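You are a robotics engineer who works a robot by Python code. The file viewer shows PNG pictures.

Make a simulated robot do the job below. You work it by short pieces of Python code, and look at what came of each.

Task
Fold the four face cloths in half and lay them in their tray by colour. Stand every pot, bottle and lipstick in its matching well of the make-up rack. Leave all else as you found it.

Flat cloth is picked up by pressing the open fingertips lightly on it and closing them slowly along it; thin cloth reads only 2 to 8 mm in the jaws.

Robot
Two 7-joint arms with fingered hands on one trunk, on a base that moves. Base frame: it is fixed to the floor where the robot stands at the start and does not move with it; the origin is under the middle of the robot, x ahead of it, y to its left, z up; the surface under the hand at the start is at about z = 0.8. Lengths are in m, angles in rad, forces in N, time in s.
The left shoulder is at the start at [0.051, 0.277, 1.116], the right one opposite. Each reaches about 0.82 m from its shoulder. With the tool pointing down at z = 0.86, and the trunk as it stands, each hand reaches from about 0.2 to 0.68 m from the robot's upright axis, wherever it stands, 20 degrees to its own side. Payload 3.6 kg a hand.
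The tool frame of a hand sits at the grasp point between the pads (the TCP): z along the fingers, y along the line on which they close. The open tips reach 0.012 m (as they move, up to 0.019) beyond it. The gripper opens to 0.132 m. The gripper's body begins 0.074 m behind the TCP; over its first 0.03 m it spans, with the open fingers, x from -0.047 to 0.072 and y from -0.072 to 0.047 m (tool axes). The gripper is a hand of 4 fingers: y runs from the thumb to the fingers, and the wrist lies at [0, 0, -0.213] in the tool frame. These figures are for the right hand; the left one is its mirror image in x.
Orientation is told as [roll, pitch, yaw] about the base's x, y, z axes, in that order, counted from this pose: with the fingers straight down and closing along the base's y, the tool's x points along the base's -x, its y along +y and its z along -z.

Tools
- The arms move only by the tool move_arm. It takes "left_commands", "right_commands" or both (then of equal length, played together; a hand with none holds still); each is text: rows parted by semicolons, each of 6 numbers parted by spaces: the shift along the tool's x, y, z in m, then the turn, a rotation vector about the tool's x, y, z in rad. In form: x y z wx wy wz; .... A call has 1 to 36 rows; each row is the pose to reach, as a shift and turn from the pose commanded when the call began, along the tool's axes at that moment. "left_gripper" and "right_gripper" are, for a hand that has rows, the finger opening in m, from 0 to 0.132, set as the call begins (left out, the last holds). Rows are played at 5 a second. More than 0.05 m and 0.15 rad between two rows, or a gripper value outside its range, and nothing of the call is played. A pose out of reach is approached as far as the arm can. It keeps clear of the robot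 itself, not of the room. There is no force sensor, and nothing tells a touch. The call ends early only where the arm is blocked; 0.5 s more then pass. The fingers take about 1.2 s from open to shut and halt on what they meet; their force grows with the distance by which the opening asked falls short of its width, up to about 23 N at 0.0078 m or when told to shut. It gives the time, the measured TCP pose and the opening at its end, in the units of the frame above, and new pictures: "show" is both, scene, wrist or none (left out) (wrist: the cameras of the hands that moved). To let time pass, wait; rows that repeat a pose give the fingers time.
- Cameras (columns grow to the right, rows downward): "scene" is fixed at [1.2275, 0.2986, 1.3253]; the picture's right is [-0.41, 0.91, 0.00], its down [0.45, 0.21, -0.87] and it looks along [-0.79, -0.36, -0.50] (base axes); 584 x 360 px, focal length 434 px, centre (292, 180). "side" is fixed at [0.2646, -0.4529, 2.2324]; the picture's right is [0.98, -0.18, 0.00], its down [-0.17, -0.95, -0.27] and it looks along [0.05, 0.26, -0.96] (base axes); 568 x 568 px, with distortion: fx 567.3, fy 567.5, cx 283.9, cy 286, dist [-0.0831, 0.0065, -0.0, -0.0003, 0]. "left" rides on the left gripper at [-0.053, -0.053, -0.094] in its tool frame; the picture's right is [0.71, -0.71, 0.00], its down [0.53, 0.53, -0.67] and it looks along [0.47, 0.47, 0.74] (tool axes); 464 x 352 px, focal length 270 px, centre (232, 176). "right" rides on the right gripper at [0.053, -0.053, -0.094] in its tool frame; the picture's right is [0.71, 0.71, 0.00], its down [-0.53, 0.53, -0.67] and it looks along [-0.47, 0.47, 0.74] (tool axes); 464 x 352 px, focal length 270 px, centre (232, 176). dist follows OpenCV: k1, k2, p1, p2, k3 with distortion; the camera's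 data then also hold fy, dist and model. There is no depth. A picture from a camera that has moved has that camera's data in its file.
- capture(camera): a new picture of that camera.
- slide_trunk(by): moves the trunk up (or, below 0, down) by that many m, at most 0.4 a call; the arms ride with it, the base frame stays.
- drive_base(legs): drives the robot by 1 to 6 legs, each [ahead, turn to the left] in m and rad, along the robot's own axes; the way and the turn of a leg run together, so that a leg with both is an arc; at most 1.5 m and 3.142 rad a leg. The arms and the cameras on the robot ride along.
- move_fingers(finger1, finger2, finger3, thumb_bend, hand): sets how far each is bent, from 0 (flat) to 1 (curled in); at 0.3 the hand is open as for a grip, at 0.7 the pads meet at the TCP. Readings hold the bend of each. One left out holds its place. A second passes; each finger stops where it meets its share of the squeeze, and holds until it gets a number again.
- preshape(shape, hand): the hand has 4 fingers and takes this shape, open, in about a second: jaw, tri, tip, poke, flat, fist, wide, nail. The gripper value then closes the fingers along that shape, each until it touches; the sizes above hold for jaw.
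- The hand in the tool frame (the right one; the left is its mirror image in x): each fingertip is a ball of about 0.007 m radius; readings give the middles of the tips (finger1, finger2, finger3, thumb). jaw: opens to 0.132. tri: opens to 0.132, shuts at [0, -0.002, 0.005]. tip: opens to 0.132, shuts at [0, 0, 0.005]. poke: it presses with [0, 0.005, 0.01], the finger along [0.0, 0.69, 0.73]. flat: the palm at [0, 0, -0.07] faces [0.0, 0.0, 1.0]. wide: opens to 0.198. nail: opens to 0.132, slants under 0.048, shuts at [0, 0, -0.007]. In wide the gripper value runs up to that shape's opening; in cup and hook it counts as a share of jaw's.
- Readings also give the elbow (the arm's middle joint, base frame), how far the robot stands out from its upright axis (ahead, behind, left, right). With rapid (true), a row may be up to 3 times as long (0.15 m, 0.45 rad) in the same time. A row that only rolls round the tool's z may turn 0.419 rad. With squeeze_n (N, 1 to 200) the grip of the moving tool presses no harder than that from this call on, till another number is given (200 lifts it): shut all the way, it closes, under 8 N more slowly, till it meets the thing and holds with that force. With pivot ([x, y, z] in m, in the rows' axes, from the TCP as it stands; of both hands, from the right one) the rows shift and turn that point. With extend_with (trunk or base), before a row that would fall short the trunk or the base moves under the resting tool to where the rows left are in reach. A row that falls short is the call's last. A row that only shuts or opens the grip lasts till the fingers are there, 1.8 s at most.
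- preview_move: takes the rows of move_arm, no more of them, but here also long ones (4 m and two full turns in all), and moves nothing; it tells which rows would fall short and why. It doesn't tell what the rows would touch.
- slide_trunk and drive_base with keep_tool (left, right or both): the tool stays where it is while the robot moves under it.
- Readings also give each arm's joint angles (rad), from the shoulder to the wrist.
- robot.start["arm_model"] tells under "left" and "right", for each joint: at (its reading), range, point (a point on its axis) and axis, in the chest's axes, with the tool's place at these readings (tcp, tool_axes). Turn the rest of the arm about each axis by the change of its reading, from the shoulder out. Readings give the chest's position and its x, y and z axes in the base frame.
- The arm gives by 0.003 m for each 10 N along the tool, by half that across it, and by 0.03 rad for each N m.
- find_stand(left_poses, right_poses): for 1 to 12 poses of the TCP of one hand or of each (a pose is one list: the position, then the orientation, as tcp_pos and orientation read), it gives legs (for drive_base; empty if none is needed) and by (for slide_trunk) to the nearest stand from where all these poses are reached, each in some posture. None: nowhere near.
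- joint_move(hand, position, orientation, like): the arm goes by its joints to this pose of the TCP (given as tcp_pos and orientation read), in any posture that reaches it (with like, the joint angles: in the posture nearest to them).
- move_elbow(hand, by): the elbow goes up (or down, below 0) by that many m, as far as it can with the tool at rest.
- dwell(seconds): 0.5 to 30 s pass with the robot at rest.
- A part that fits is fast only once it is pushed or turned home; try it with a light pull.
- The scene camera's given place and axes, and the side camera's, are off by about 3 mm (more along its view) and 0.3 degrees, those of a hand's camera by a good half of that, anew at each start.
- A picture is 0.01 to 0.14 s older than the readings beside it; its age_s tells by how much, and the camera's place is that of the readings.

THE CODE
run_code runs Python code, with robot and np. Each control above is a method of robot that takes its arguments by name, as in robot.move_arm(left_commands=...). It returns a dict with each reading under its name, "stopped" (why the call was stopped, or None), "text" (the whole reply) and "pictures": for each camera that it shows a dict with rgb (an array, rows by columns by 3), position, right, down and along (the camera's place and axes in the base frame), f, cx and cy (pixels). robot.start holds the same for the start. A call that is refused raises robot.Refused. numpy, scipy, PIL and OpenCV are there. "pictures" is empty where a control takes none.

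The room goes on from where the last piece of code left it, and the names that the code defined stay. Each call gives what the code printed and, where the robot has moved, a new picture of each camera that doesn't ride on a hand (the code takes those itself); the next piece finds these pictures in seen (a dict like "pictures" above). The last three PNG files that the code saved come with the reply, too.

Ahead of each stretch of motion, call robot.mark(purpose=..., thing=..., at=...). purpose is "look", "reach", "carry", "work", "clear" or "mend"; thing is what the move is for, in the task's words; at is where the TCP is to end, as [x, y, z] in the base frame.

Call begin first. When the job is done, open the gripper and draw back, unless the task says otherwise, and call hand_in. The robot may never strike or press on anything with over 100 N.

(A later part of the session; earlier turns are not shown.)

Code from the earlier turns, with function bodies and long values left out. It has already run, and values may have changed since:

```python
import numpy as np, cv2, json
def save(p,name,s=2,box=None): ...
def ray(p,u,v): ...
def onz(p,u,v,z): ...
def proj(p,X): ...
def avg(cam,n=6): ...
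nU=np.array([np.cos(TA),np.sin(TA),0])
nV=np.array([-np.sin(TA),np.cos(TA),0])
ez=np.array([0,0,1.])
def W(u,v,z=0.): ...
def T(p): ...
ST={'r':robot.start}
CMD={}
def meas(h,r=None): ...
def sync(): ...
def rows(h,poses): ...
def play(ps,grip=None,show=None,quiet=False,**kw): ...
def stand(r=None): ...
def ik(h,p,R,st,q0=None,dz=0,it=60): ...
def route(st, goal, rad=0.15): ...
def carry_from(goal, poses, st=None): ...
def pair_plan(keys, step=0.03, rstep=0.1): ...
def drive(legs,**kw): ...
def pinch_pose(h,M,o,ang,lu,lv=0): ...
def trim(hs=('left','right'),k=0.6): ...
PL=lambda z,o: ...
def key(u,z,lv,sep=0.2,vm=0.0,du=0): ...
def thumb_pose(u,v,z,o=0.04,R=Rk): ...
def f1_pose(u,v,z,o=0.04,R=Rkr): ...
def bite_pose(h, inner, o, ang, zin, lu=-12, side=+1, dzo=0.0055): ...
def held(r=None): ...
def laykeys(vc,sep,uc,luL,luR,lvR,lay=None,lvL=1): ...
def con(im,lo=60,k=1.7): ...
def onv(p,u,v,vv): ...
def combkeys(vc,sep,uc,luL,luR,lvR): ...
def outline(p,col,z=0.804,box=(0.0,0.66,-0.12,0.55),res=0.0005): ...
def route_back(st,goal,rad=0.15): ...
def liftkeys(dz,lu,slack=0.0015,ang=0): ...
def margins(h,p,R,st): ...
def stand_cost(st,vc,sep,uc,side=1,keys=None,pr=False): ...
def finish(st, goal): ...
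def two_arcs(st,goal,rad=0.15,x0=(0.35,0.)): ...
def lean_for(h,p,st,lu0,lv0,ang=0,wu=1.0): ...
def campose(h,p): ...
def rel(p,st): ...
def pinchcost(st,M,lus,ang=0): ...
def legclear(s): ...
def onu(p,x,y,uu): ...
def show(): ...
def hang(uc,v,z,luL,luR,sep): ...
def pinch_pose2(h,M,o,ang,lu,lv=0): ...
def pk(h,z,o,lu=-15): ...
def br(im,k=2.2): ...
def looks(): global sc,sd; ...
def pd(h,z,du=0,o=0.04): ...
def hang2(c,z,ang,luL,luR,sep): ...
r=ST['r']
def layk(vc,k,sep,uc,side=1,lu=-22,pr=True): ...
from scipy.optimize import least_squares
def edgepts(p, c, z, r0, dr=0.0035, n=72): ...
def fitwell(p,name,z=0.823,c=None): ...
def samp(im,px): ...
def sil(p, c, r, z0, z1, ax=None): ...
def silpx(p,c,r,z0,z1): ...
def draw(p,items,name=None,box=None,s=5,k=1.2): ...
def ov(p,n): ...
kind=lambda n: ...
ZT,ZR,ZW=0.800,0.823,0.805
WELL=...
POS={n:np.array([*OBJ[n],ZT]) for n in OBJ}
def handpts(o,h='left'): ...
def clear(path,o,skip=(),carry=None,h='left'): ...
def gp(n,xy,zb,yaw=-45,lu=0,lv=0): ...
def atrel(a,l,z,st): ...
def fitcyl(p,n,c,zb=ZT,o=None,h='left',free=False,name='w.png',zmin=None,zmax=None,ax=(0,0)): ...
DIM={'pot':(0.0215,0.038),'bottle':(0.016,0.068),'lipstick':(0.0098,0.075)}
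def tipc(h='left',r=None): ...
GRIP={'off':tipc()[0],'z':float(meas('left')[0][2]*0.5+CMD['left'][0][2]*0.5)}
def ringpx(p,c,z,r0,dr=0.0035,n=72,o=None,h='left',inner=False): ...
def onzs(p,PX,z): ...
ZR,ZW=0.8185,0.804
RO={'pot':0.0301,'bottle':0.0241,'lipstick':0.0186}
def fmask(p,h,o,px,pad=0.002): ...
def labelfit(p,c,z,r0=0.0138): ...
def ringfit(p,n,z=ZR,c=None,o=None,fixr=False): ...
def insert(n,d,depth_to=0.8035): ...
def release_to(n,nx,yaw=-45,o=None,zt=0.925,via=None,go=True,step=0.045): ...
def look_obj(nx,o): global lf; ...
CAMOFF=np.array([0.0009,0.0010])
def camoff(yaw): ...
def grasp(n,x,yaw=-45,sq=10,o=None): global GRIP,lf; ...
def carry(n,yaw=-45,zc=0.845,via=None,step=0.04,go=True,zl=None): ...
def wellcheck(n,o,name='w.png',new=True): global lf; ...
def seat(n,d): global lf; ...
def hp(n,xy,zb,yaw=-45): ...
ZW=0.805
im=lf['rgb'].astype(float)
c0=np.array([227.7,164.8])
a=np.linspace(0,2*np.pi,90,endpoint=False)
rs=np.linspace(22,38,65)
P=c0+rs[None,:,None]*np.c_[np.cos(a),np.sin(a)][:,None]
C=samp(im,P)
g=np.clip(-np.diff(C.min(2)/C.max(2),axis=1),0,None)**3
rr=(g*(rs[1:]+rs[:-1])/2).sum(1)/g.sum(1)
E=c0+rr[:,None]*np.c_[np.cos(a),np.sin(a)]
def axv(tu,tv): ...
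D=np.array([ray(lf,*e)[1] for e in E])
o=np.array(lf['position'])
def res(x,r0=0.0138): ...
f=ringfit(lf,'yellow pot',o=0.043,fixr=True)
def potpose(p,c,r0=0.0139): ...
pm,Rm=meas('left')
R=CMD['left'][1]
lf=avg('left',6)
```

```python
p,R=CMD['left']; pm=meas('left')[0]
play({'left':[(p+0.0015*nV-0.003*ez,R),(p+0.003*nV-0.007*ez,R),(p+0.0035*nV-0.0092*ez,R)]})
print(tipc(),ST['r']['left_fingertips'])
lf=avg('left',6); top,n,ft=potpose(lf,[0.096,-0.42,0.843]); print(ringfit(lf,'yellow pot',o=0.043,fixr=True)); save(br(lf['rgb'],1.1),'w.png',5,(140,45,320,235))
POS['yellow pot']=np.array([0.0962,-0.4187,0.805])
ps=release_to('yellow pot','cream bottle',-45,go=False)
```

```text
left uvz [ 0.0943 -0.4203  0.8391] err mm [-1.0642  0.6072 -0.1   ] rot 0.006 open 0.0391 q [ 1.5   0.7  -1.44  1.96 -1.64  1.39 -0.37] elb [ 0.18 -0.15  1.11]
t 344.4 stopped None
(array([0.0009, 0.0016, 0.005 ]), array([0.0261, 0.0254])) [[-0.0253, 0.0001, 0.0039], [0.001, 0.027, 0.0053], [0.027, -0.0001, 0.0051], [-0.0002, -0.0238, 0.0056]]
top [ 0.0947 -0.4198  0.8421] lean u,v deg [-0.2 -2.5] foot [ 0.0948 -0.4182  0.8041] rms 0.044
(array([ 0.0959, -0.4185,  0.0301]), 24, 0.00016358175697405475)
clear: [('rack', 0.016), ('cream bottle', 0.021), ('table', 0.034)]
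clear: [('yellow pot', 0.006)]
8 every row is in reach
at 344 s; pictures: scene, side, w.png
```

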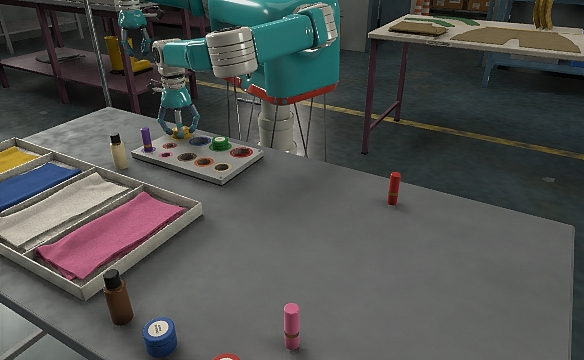

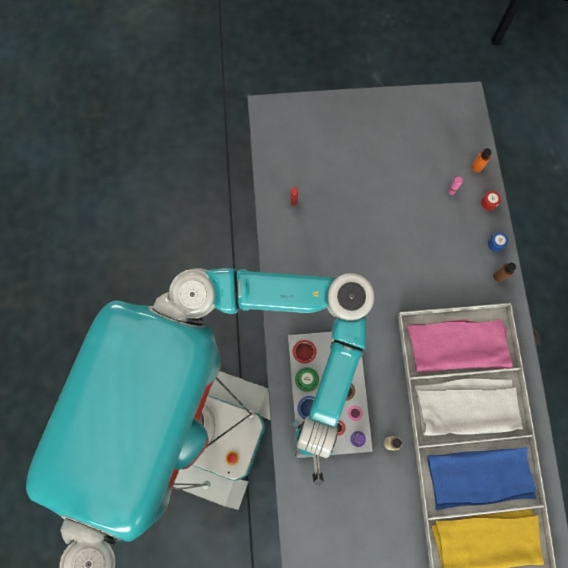

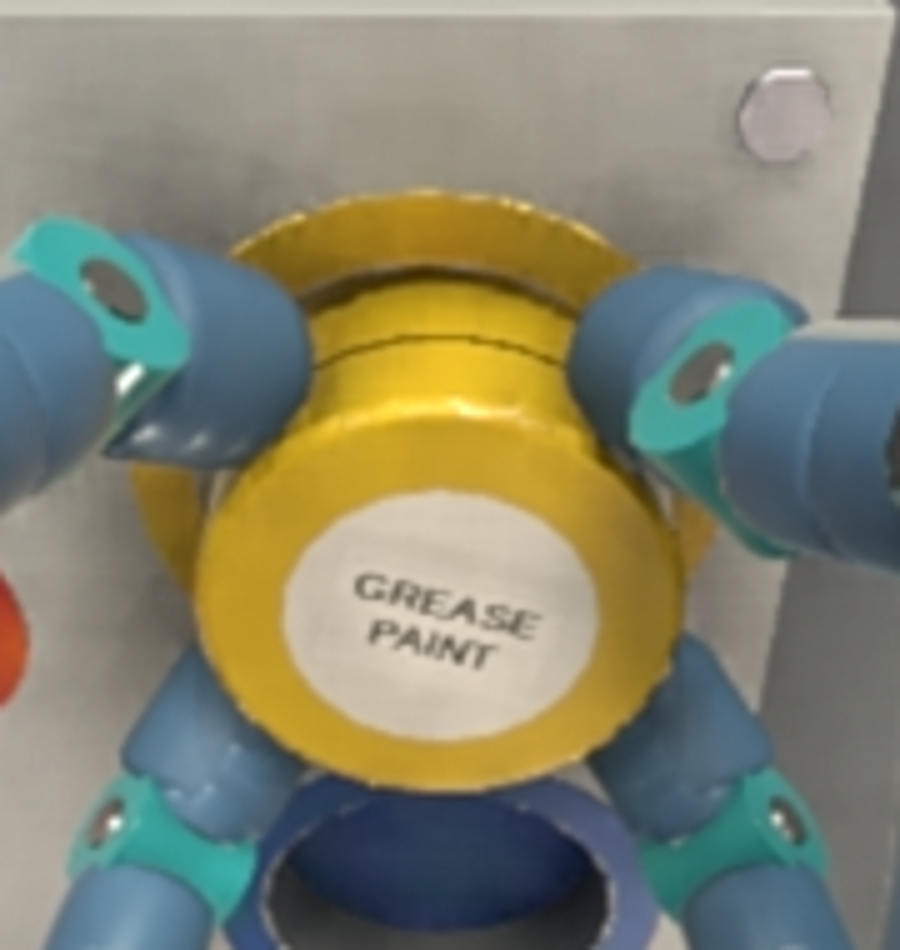

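```python
x=release_to('yellow pot','cream bottle',-45); print(x)
```

```text
clear: [('rack', 0.016), ('cream bottle', 0.021), ('table', 0.034)]
clear: [('yellow pot', 0.006)]
8 every row is in reach
left uvz [ 0.2845 -0.4453  0.913 ] err mm [-0.1733  0.866  -0.5   ] rot 0.004 open 0.0621 q [ 1.6   0.65 -1.34  1.2  -1.48  1.54 -1.06] elb [ 0.18 -0.17  1.13]
t 347.6 stopped None
cream bottle fit [ 0.2846 -0.4477  0.016   0.    ] n 37 mad px 0.06
shift mm [-0.1 -1.5]
[ 0.2846 -0.4477]
at 348 s; pictures: scene, side, w.png
```

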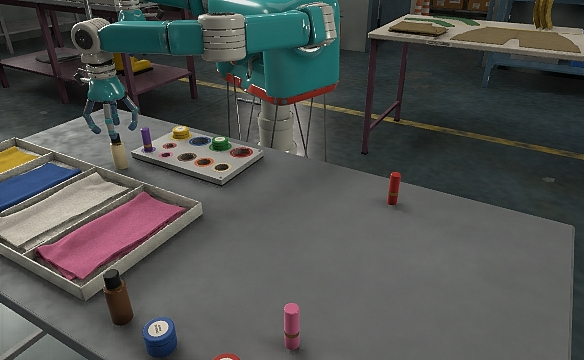

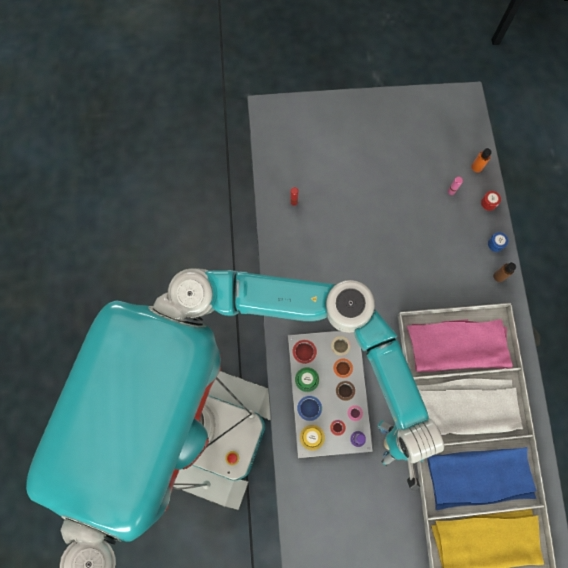

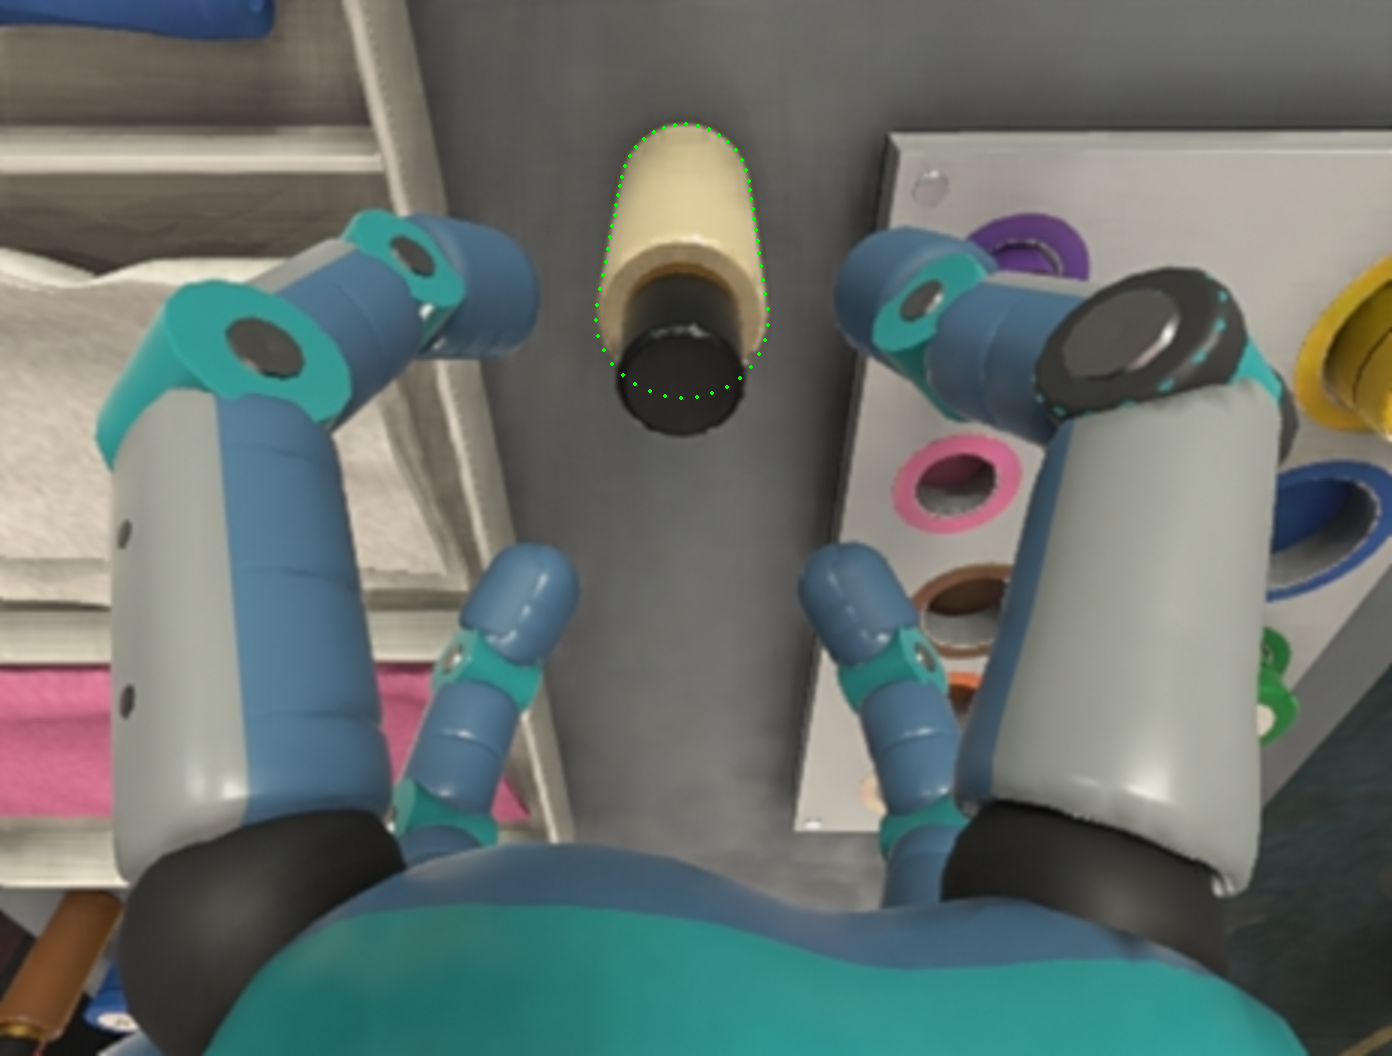

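```python
grasp('cream bottle',x,-45,sq=9,o=0.05)
ps=carry('cream bottle',-45,zc=0.845,go=False)
```

```text
clear: [('purple lipstick', 0.028), ('tray', 0.036), ('rack', 0.036)]
left uvz [ 0.2833 -0.4488  0.8619] err mm [-0.4743 -0.0954  0.4   ] rot 0.002 open 0.0269 q [ 1.52  0.61 -1.37  1.18 -1.53  1.46 -1.06] elb [ 0.18 -0.18  1.11]
t 350.1 stopped None
grip (array([-0.0005,  0.0003,  0.005 ]), array([0.0205, 0.0211])) 0.8617
clear: [('rack', 0.007), ('purple lipstick', 0.032), ('tray', 0.044)]
9 every row is in reach
at 350 s; pictures: scene, side, w.png
```

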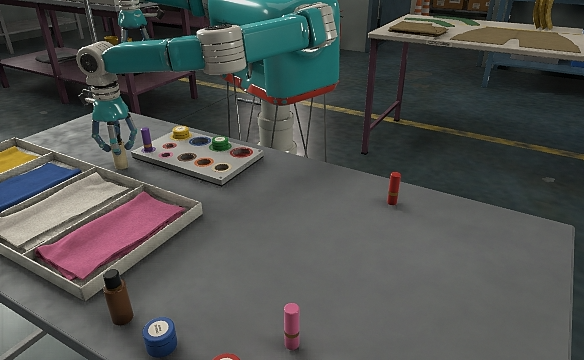

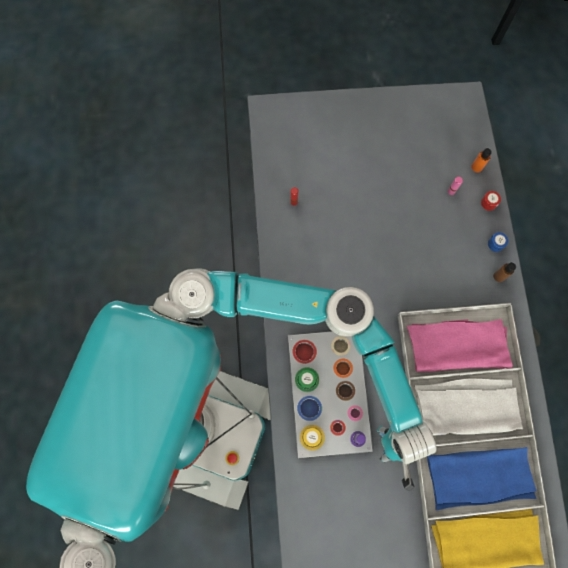

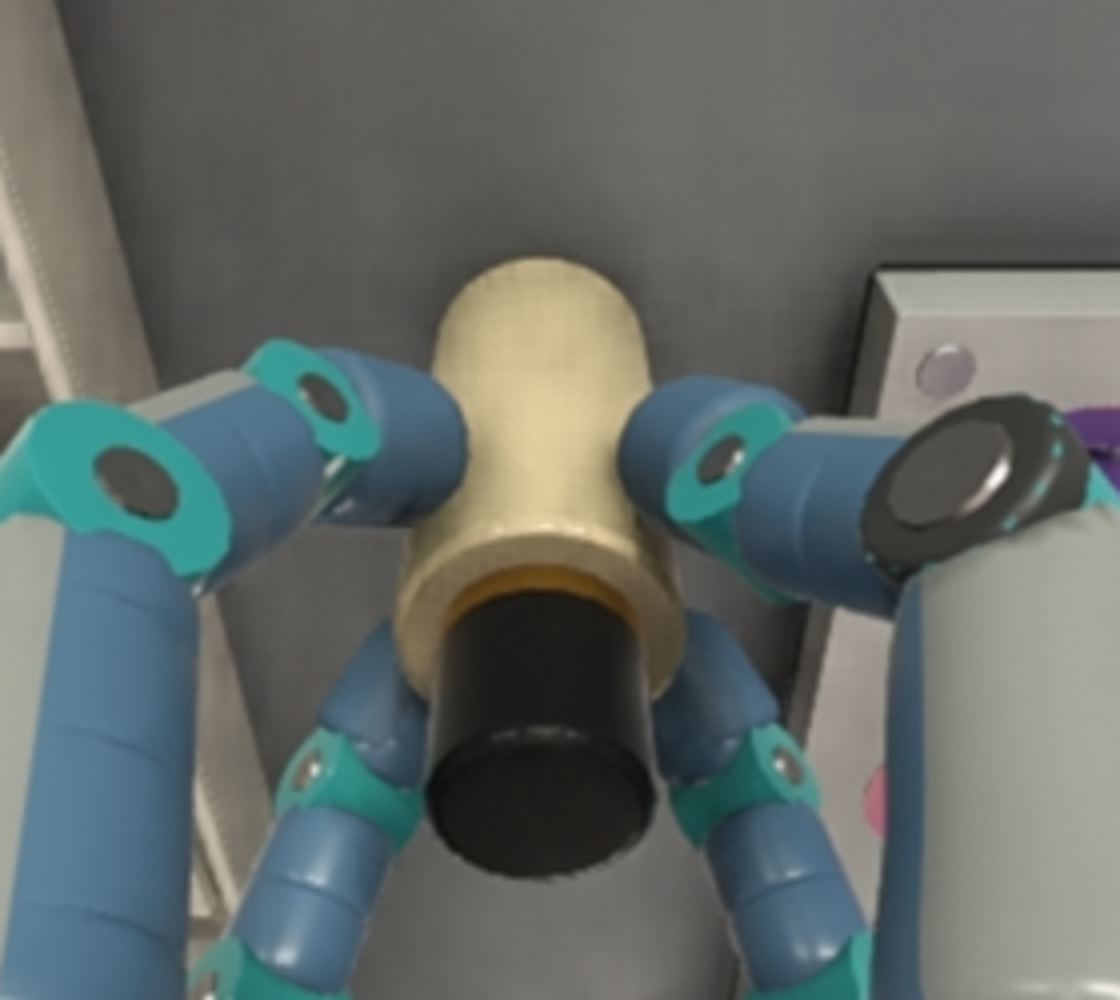

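```python
d=carry('cream bottle',-45,zc=0.845)
```

```text
clear: [('rack', 0.007), ('purple lipstick', 0.032), ('tray', 0.044)]
9 every row is in reach
left uvz [ 0.1885 -0.2021  0.8855] err mm [ 1.8865 -0.4108 -1.7   ] rot 0.002 open 0.0267 q [ 1.35  1.47 -1.33  2.18 -1.5   1.37 -0.93] elb [0.12 0.07 1.15]
t 352.5 stopped None
cream bottle fit [ 0.1886 -0.2007  0.016   0.    ] n 6 mad px 0.12
cream bottle fit [ 0.1888 -0.2007  0.016   0.    ] n 4 mad px 0.06
foot by touch [ 0.1896 -0.2027  0.8238] by camera [ 0.1888 -0.2007] well map [ 0.1878 -0.2011] seen (array([ 0.1867, -0.2014,  0.0241]), 35, 0.46)
[('red pot', [-0.5, -0.5], 43), ('orange bottle', [-0.5, 0.2], 31)]
well - foot, mm: camera [-2.  -0.7] touch [-2.8  1.2]
at 353 s; pictures: scene, side, w.png
```

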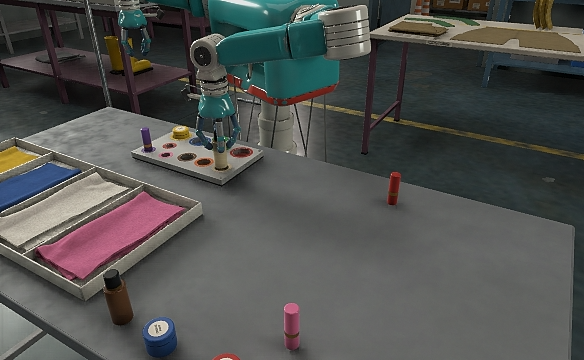

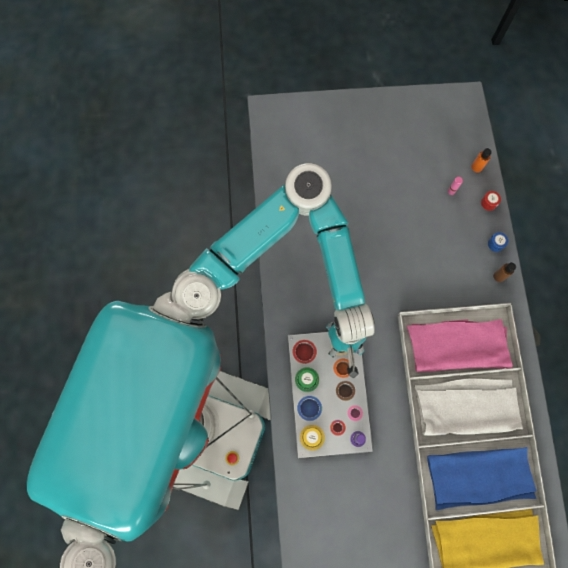

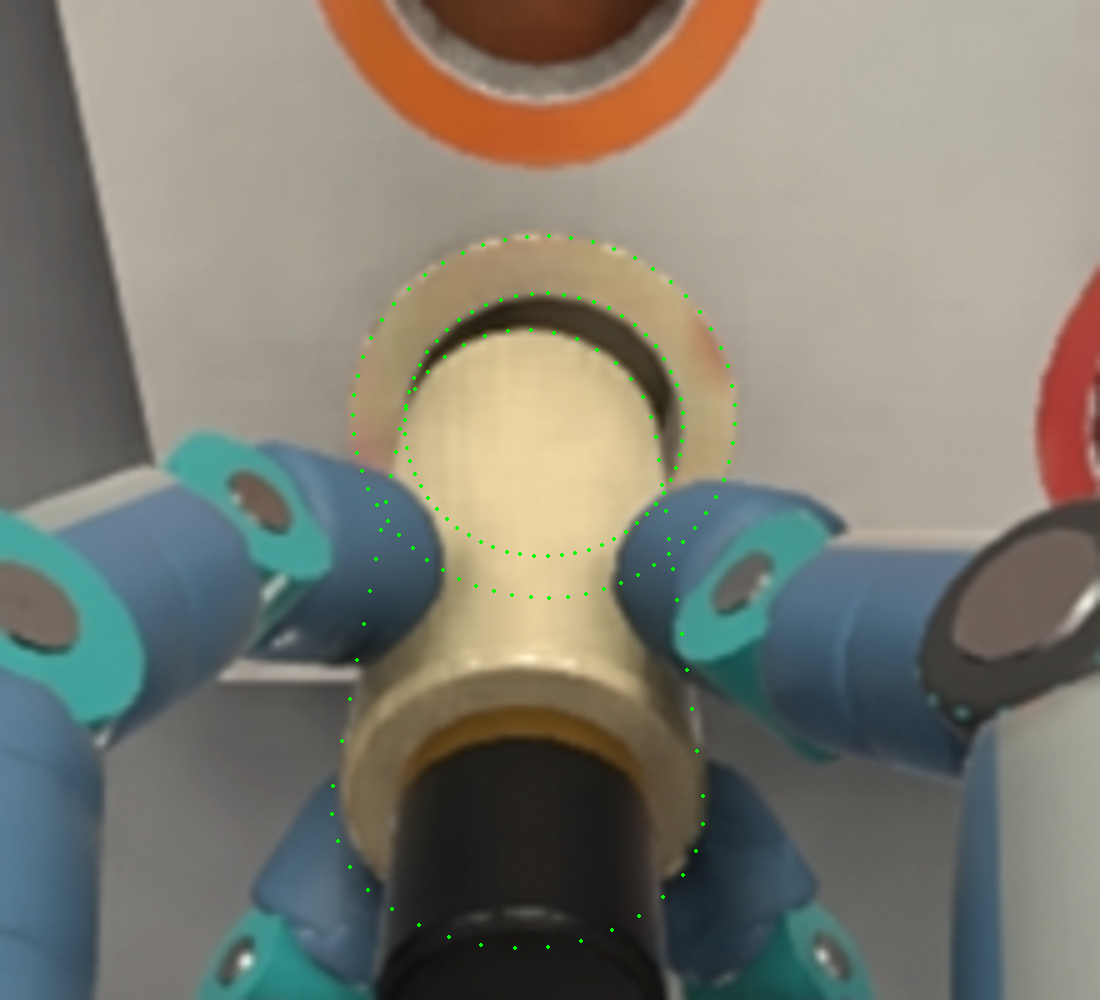

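```python
DIM['bottle']=(0.0155,0.068)
seat('cream bottle',np.array([-0.0017,-0.0002]))
```

```text
left uvz [ 0.185  -0.2015  0.8665] err mm [ 0.114  0.347 -0.25 ] rot 0.002 open 0.0268 q [ 1.31  1.46 -1.34  2.19 -1.55  1.34 -0.92] elb [0.12 0.07 1.14]
t 354.0 stopped None
tips (array([-0.0011,  0.0004,  0.005 ]), array([0.0198, 0.0194])) foot z by arm 0.8048
at 354 s; pictures: scene, side, w.png
```

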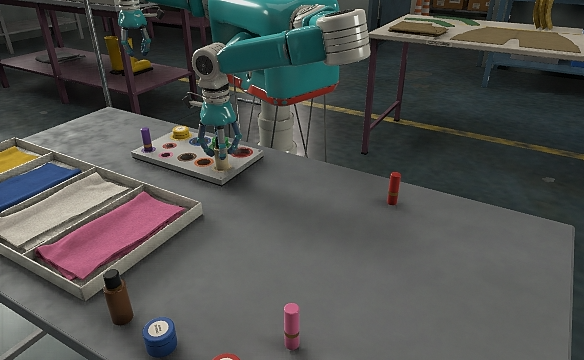

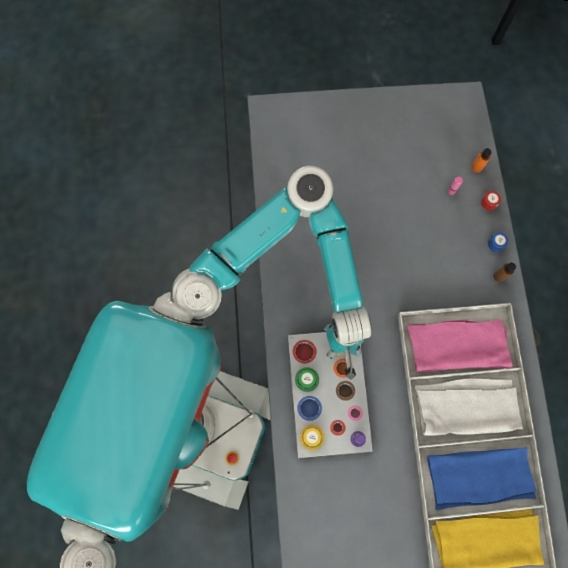

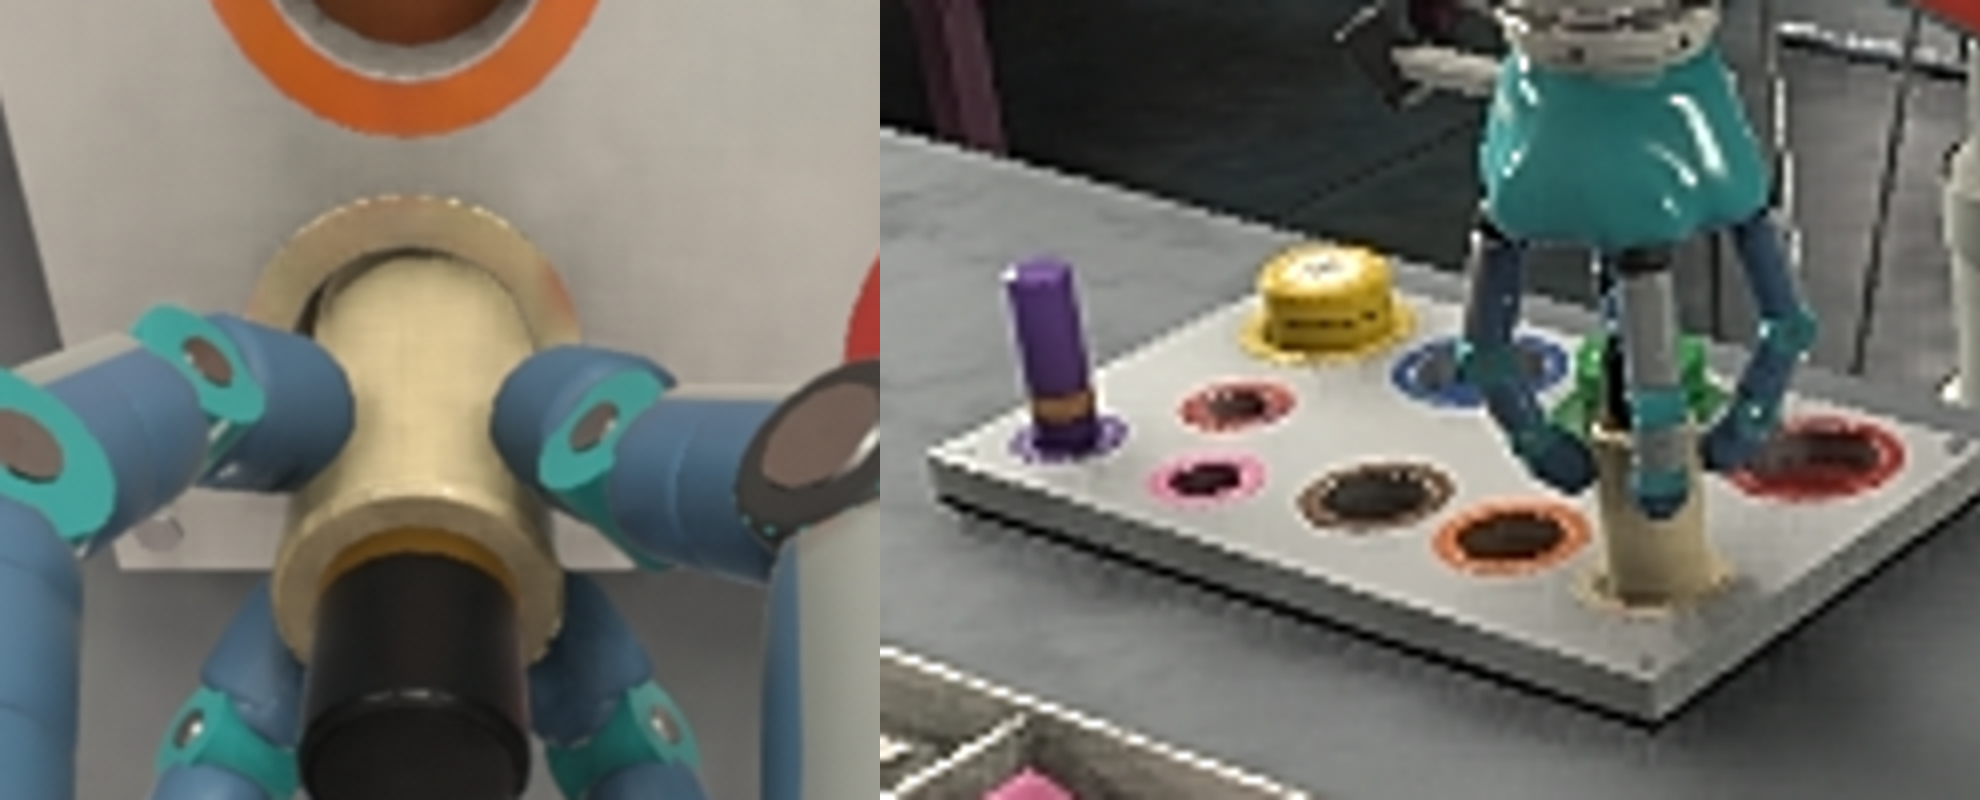

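```python
def insert(n,d,depth_to=0.8035,k=0.7):
    p,R=CMD['left']; pm=meas('left')[0]; zb=0.5*(p[2]+pm[2])-(GRIP['z']-ZT); dz=zb-depth_to; s=d[0]*nU+d[1]*nV+k*np.r_[(pm-p)[:2],0]
    print('shift',(np.array([s@nU,s@nV])*1000).round(1))
    ps={'left':[(p+s-ez*0.002,R),(p+s-ez*0.007,R),(p+s-ez*(0.007+(dz-0.007)*0.45),R),(p+s-ez*(0.007+(dz-0.007)*0.85),R),(p+s-ez*dz,R)]}
    r=play(ps); print('tips',tipc(),'foot z by arm',round(meas('left')[0][2]-(GRIP['z']-ZT),4))
print([j['range'] for j in robot.start['arm_model']['left']['joints']] if 'joints' in robot.start['arm_model']['left'] else robot.start['arm_model']['left'])
for yaw in (-45,-20,0,20,45):
    print(yaw); ps=release_to('cream bottle','red lipstick',yaw,o=0.046,zt=0.93,go=False)
```

```text
{'at': [1.52734, 0.72763, -0.89989, 1.85843, -1.42436, 1.90276, -0.10088], 'range': [[-1.15192, 2.96706], [-0.40143, 2.56563], [-2.56563, 2.56563], [0.03491, 2.51327], [-2.86234, 2.86234], [-2.00713, 2.00713], [-3.00197, 3.00197]], 'point': [[0.0189, 0.2146, 0.0015], [0.0389, 0.277, 0.0198], [0.124, 0.3151, 0.0279], [0.3328, 0.3791, 0.0573], [0.3684, 0.2967, 0.0932], [0.3838, 0.1125, 0.1579], [0.3866, 0.1125, 0.1029]], 'axis': [[0.0003, -0.9553, -0.2955], [0.0426, -0.2952, 0.9545], [-0.909, -0.4079, -0.0856], [0.2244, -0.3059, -0.9252], [-0.079, 0.9406, -0.3301], [0.9936, 0.1009, 0.0499], [-0.0502, -0.0001, 0.9987]], 'slides': [False, False, False, False, False, False, False], 'tcp': [0.3945, 0.1125, -0.0548], 'tool_axes': [[-0.9987, -0.0003, -0.0502], [-0.0003, 1.0, 0.0001], [0.0502, 0.0001, -0.9987]]}
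-45
clear: [('red lipstick', 0.018), ('rack', 0.044), ('green pot', 0.059)]
clear: [('cream bottle', 0.003)]
13 every row is in reach
-20
clear: [('red lipstick', 0.018), ('rack', 0.044), ('green pot', 0.059)]
clear: [('cream bottle', 0.003)]
13 every row is in reach
0
clear: [('red lipstick', 0.018), ('rack', 0.043), ('green pot', 0.059)]
clear: [('cream bottle', 0.003)]
14 every row is in reach
20
clear: [('red lipstick', 0.018), ('rack', 0.044), ('green pot', 0.059)]
clear: [('cream bottle', 0.003)]
14 every row is in reach
45
clear: [('red lipstick', 0.018), ('rack', 0.044), ('green pot', 0.059)]
clear: [('cream bottle', 0.003)]
16 every row is in reach
at 354 s; pictures: scene, side
```

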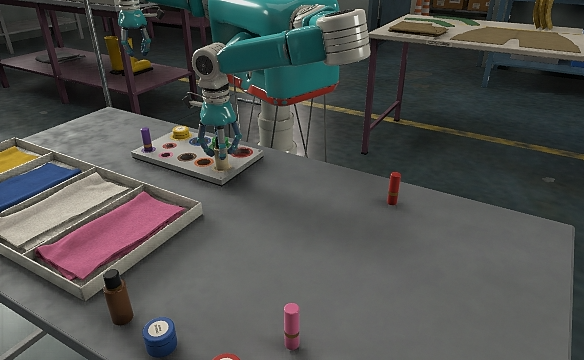

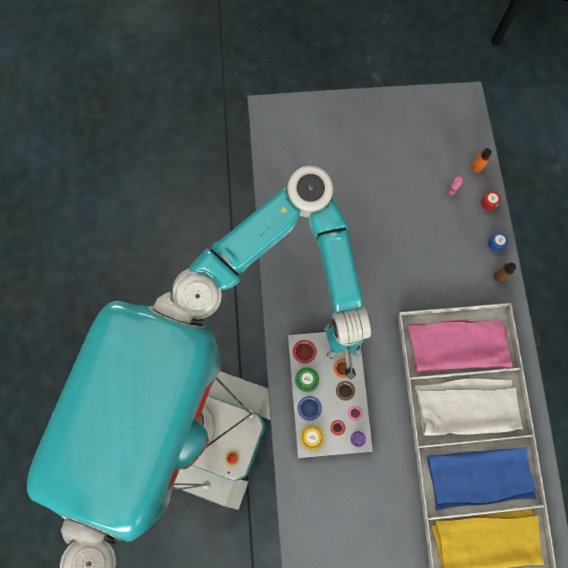

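```python
q=np.array(ST['r']['left_joints'] if 'left_joints' in ST['r'] else [1.31,1.46,-1.34,2.19,-1.55,1.34,-0.92]); st=stand()
for yaw in (-45,-30):
    qq=q.copy()
    for p,R in release_to('cream bottle','red lipstick',yaw,o=0.05,zt=0.93,go=False)['left']: qq,e,el=ik('left',p,R,st,qq)
    print(yaw,qq.round(2),e,el.round(2))
x=release_to('cream bottle','red lipstick',-30,o=0.05,zt=0.93); print(x)
```

```text
clear: [('red lipstick', 0.019), ('rack', 0.044), ('green pot', 0.058)]
clear: [('cream bottle', 0.005)]
13 every row is in reach
-45 [ 1.21  2.44 -1.81  1.91 -1.21  1.05 -2.37] 2.9216891466479185e-06 [-0.15  0.17  1.24]
clear: [('red lipstick', 0.019), ('rack', 0.044), ('green pot', 0.058)]
clear: [('cream bottle', 0.005)]
13 every row is in reach
-30 [ 1.2   2.44 -1.81  1.91 -1.2   1.04 -2.11] 2.8896046555349228e-06 [-0.15  0.17  1.24]
clear: [('red lipstick', 0.019), ('rack', 0.044), ('green pot', 0.058)]
clear: [('cream bottle', 0.005)]
13 every row is in reach
left uvz [0.1043 0.2036 0.8878] err mm [ 1.2862  0.0731 -4.7   ] rot 0.011 open 0.0485 q [ 1.27  2.47 -1.84  1.91 -1.23  1.08 -2.12] elb [-0.16  0.17  1.23]
t 357.9 stopped None
red lipstick fit [0.1038 0.2064 0.0099 0.    ] n 54 mad px 0.74
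shift mm [0.8 2.9]
[0.1038 0.2064]
at 358 s; pictures: scene, side, w.png
```

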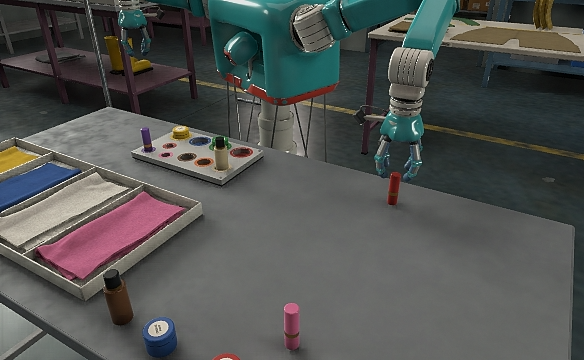

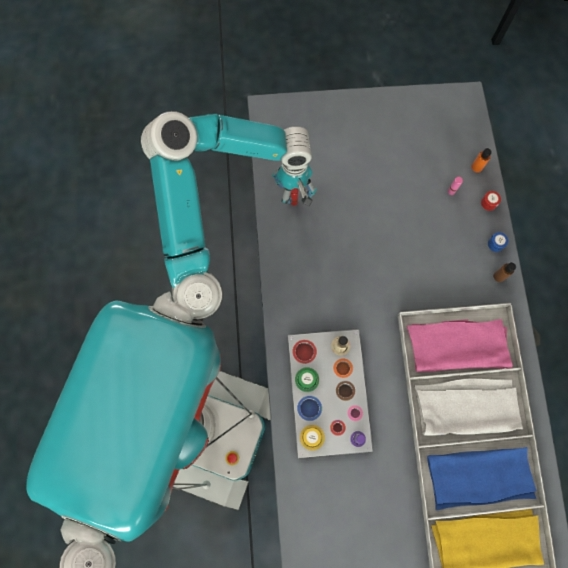

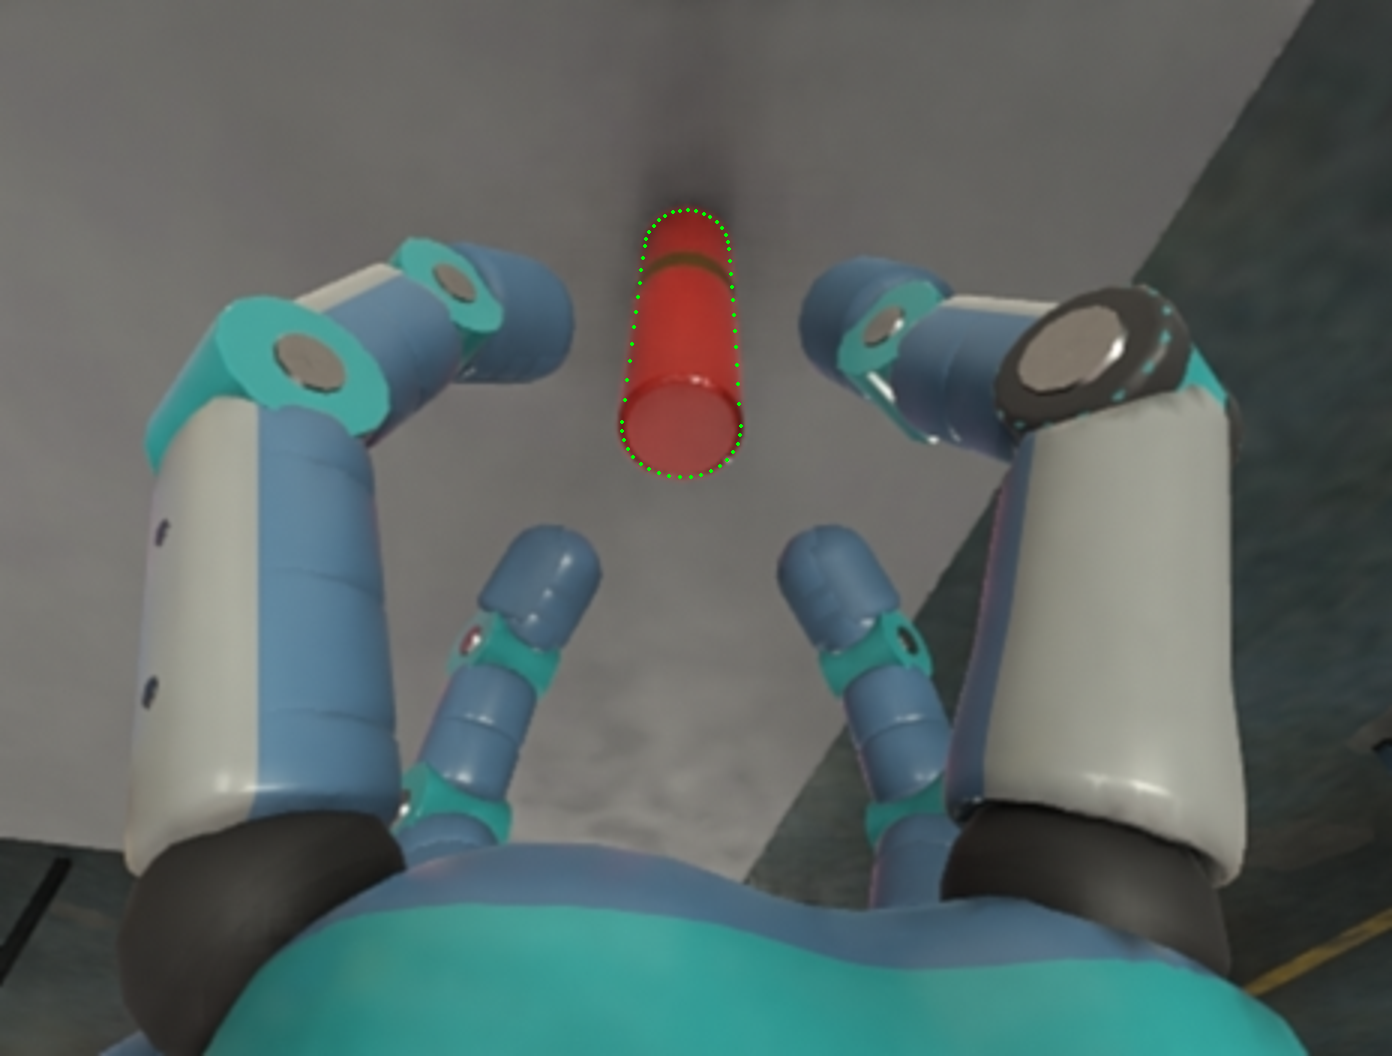

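```python
x2=fitcyl(lf,'red lipstick',x,o=0.05,free=True,name=None); x3=fitcyl(lf,'red lipstick',x,o=0.05,free='z',name=None)
print(CAMOFF, camoff(-30))
print(robot.preview_move(left_commands=rows('left',[gp('red lipstick',x,ZT,-30)]))['text'][:200])
grasp('red lipstick',x2[:2],-30,sq=7,o=0.036)
for yaw in (-45,-60,-70,-80):
    print(yaw); ps=carry('red lipstick',yaw,zc=0.86,zl=0.85,via=[hp('red lipstick',(0.12,-0.12),0.875,-40),hp('red lipstick',(0.13,-0.30),0.875,-60)],go=False)
```

```text
red lipstick fit [0.1038 0.2066 0.0104 0.    ] n 55 mad px 0.24
red lipstick fit [0.104  0.2058 0.0102 0.0015] n 55 mad px 0.18
[0.0009 0.001 ] [0.0006 0.0012]
every row is in reach
left fingertips at the last pose, as now bent (base frame): [[0.429, 0.148, 0.855], [0.422, 0.193, 0.855], [0.378, 0.186, 0.856], [0.385, 0.141, 0.856]]
clear: [('table', 0.052), ('rack', 0.308), ('cream bottle', 0.315)]
left uvz [0.1013 0.2043 0.865 ] err mm [-1.8747 -1.151   0.5   ] rot 0.005 open 0.0161 q [ 1.26  2.43 -1.91  1.91 -1.25  1.   -2.1 ] elb [-0.15  0.17  1.23]
t 360.3 stopped None
grip (array([-0.0009,  0.0003,  0.0051]), array([0.0146, 0.0149])) 0.86475
-45
clear: [('rack', 0.007), ('purple lipstick', 0.018), ('green pot', 0.033)]
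19 every row is in reach
-60
clear: [('rack', 0.007), ('purple lipstick', 0.021), ('green pot', 0.033)]
18 every row is in reach
-70
clear: [('rack', 0.007), ('purple lipstick', 0.025), ('green pot', 0.033)]
18 every row is in reach
-80
clear: [('rack', 0.007), ('purple lipstick', 0.028), ('green pot', 0.033)]
19 every row is in reach
at 360 s; pictures: scene, side, w.png
```

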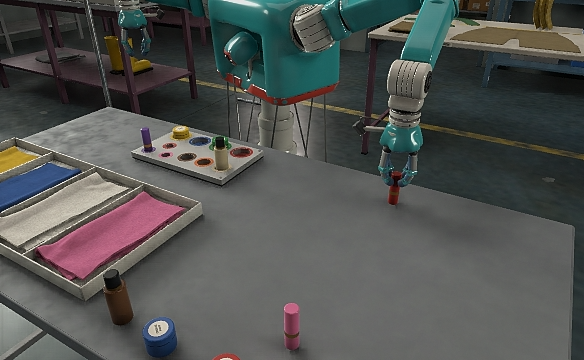

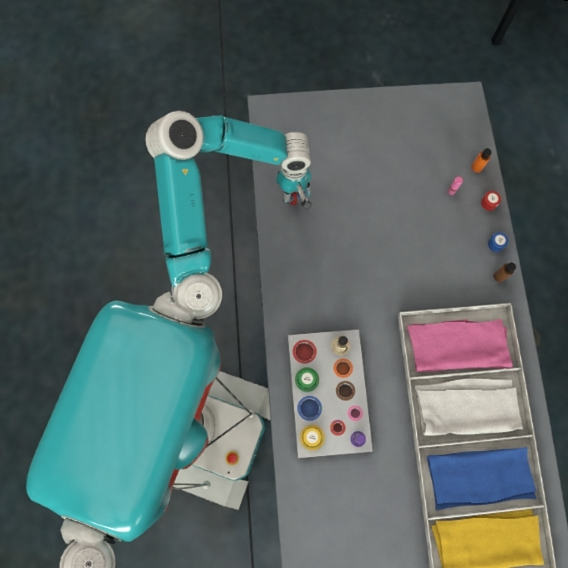

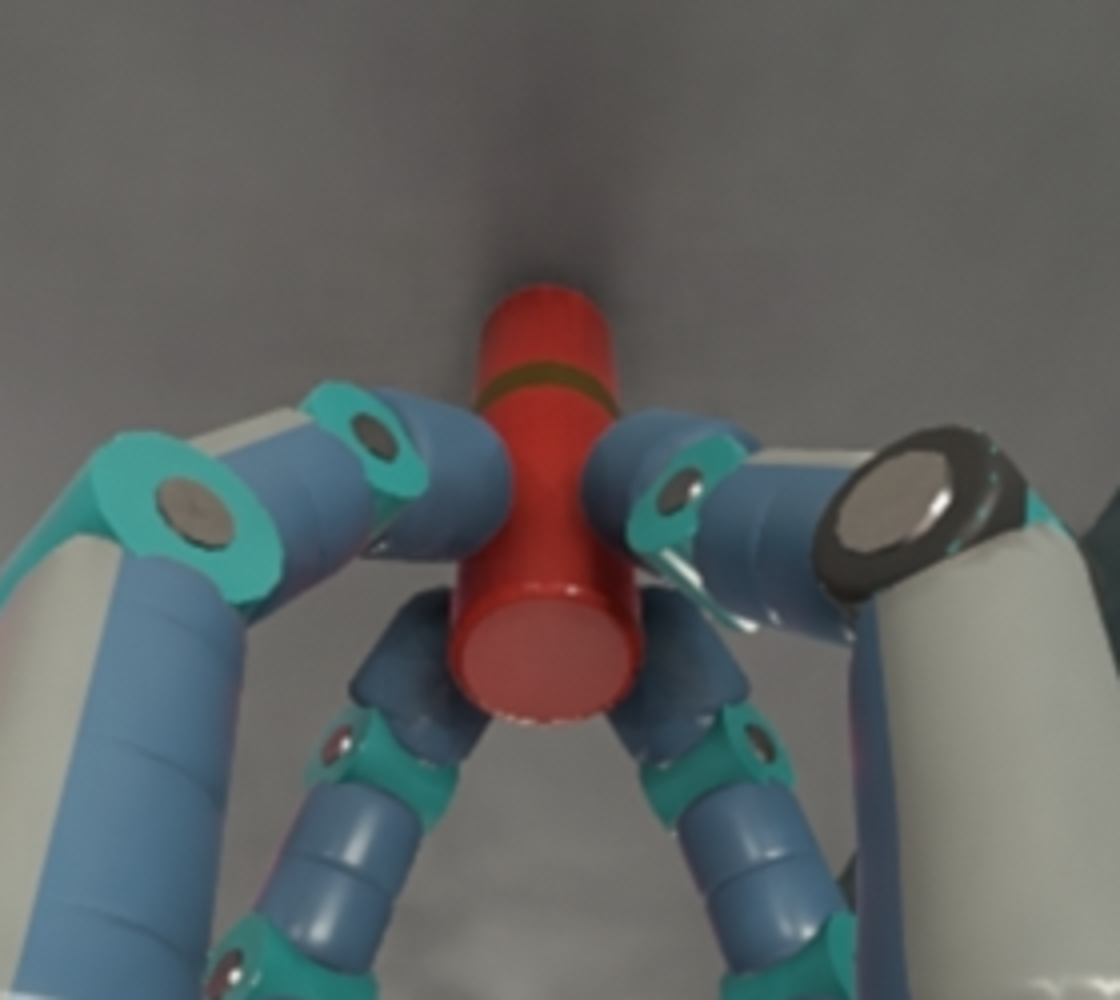

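```python
d=carry('red lipstick',-75,zc=0.858,zl=0.85,via=[hp('red lipstick',(0.12,-0.12),0.872,-48),hp('red lipstick',(0.133,-0.28),0.872,-64)],step=0.045)
print(clear([hp('red lipstick',WELL['red lipstick'],ZW,-75)],0.036,skip=('red lipstick',)))
```

```text
clear: [('rack', 0.007), ('purple lipstick', 0.027), ('green pot', 0.03)]
16 every row is in reach
left uvz [ 0.1621 -0.4012  0.8906] err mm [ 4.3666 -1.1202  0.35  ] rot 0.002 open 0.0153 q [ 1.51  0.83 -1.32  1.85 -1.54  1.5  -1.13] elb [ 0.18 -0.11  1.13]
t 364.0 stopped None
red lipstick fit [ 0.1619 -0.4024  0.0099  0.    ] n 15 mad px 0.33
red lipstick fit [ 0.1619 -0.4025  0.0099  0.    ] n 15 mad px 0.23
foot by touch [ 0.1629 -0.402   0.8259] by camera [ 0.1619 -0.4025] well map [ 0.1592 -0.4006] seen (array([ 0.1607, -0.4007,  0.0186]), 47, 0.13)
[('blue pot', [0.9, -0.4], 32), ('orange bottle', [1.5, 1.2], 17), ('brown bottle', [1.7, 0.9], 15), ('purple lipstick', [1.7, -0.2], 42)]
well - foot, mm: camera [-1.3  1.8] touch [-2.2  1.2]
clear: [('purple lipstick', 0.019), ('yellow pot', 0.021), ('rack', 0.039)]
0.019166803255071196
at 364 s; pictures: scene, side, w.png
```

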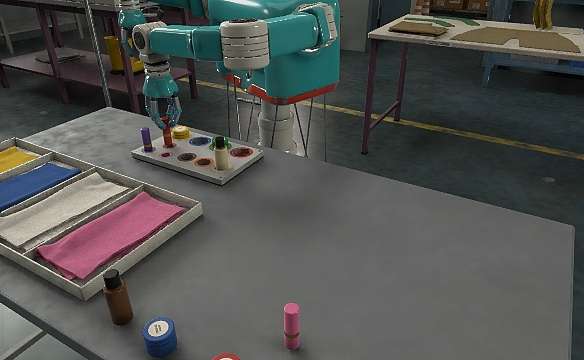

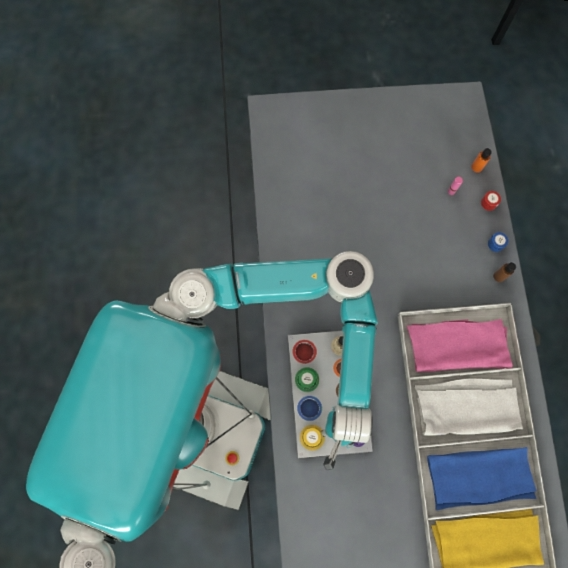

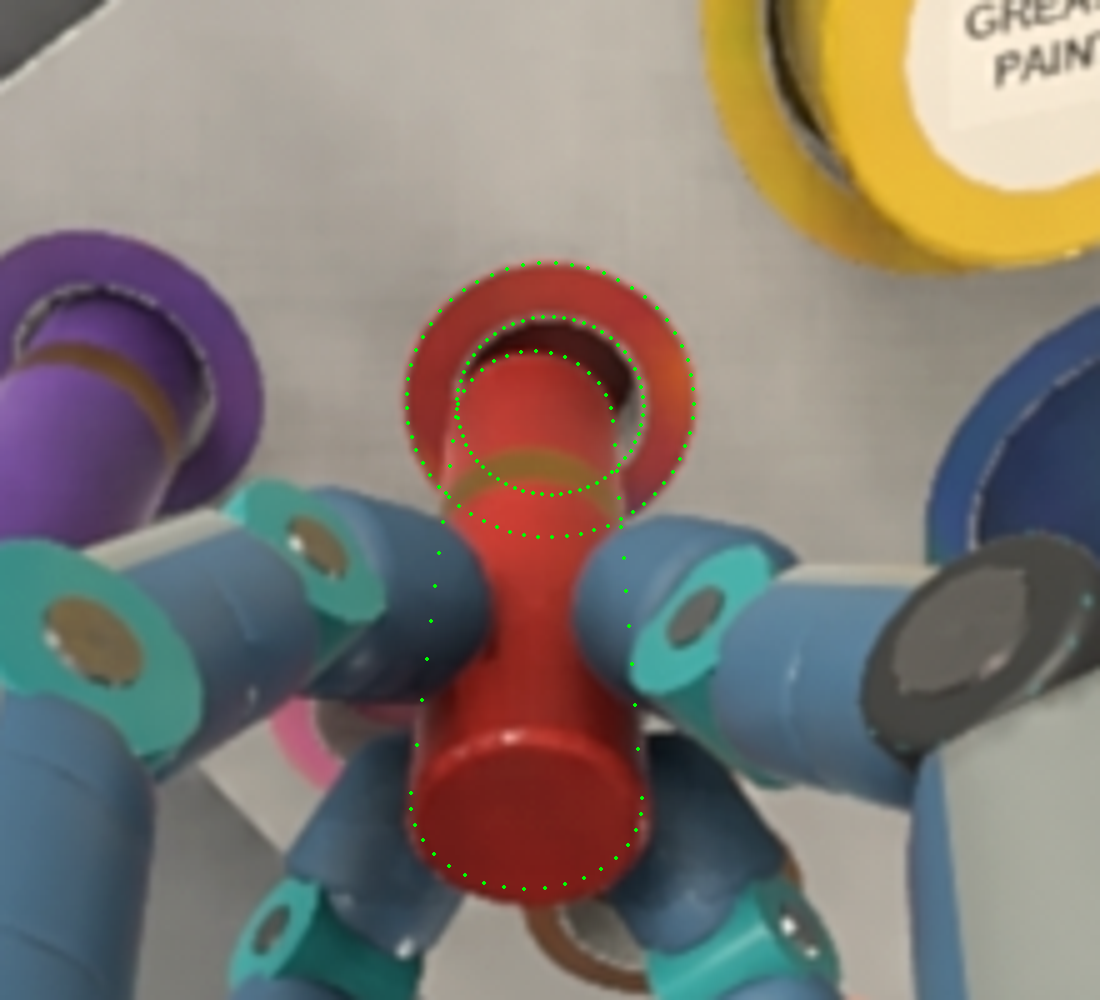

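```python
r=robot.capture(camera='left'); print(T(np.array(r['left_tcp_pos'])).round(4),T(meas('left')[0]).round(4),T(CMD['left'][0]).round(4), r['time'] if 'time' in r else r.keys())
print(T(np.array(lf['position'])).round(4),T(np.array(r['pictures']['left']['position'])).round(4))
```

```text
Traceback (most recent call last):
  File "code151", line 1, in <module>
    r=robot.capture(camera='left'); print(T(np.array(r['left_tcp_pos'])).round(4),T(meas('left')[0]).round(4),T(CMD['left'][0]).round(4), r['time'] if 'time' in r else r.keys())
                                                     ~^^^^^^^^^^^^^^^^
KeyError: 'left_tcp_pos'
at 364 s; pictures: none, as the robot has not moved
```

```python
print(r.keys(), r['text'][:400])
pc=r['pictures']['left']; pm,Rm=meas('left')
print(T(np.array(lf['position'])).round(4),T(np.array(pc['position'])).round(4),T(pm+Rm@np.array([-0.053,-0.053,-0.094])).round(4))
```

```text
dict_keys(['stopped', 'text', 'taken', 'pictures']) taken
[ 0.1222 -0.4673  0.985 ] [ 0.1222 -0.4673  0.985 ] [ 0.1247 -0.4662  0.9845]
at 364 s; pictures: none, as the robot has not moved
```

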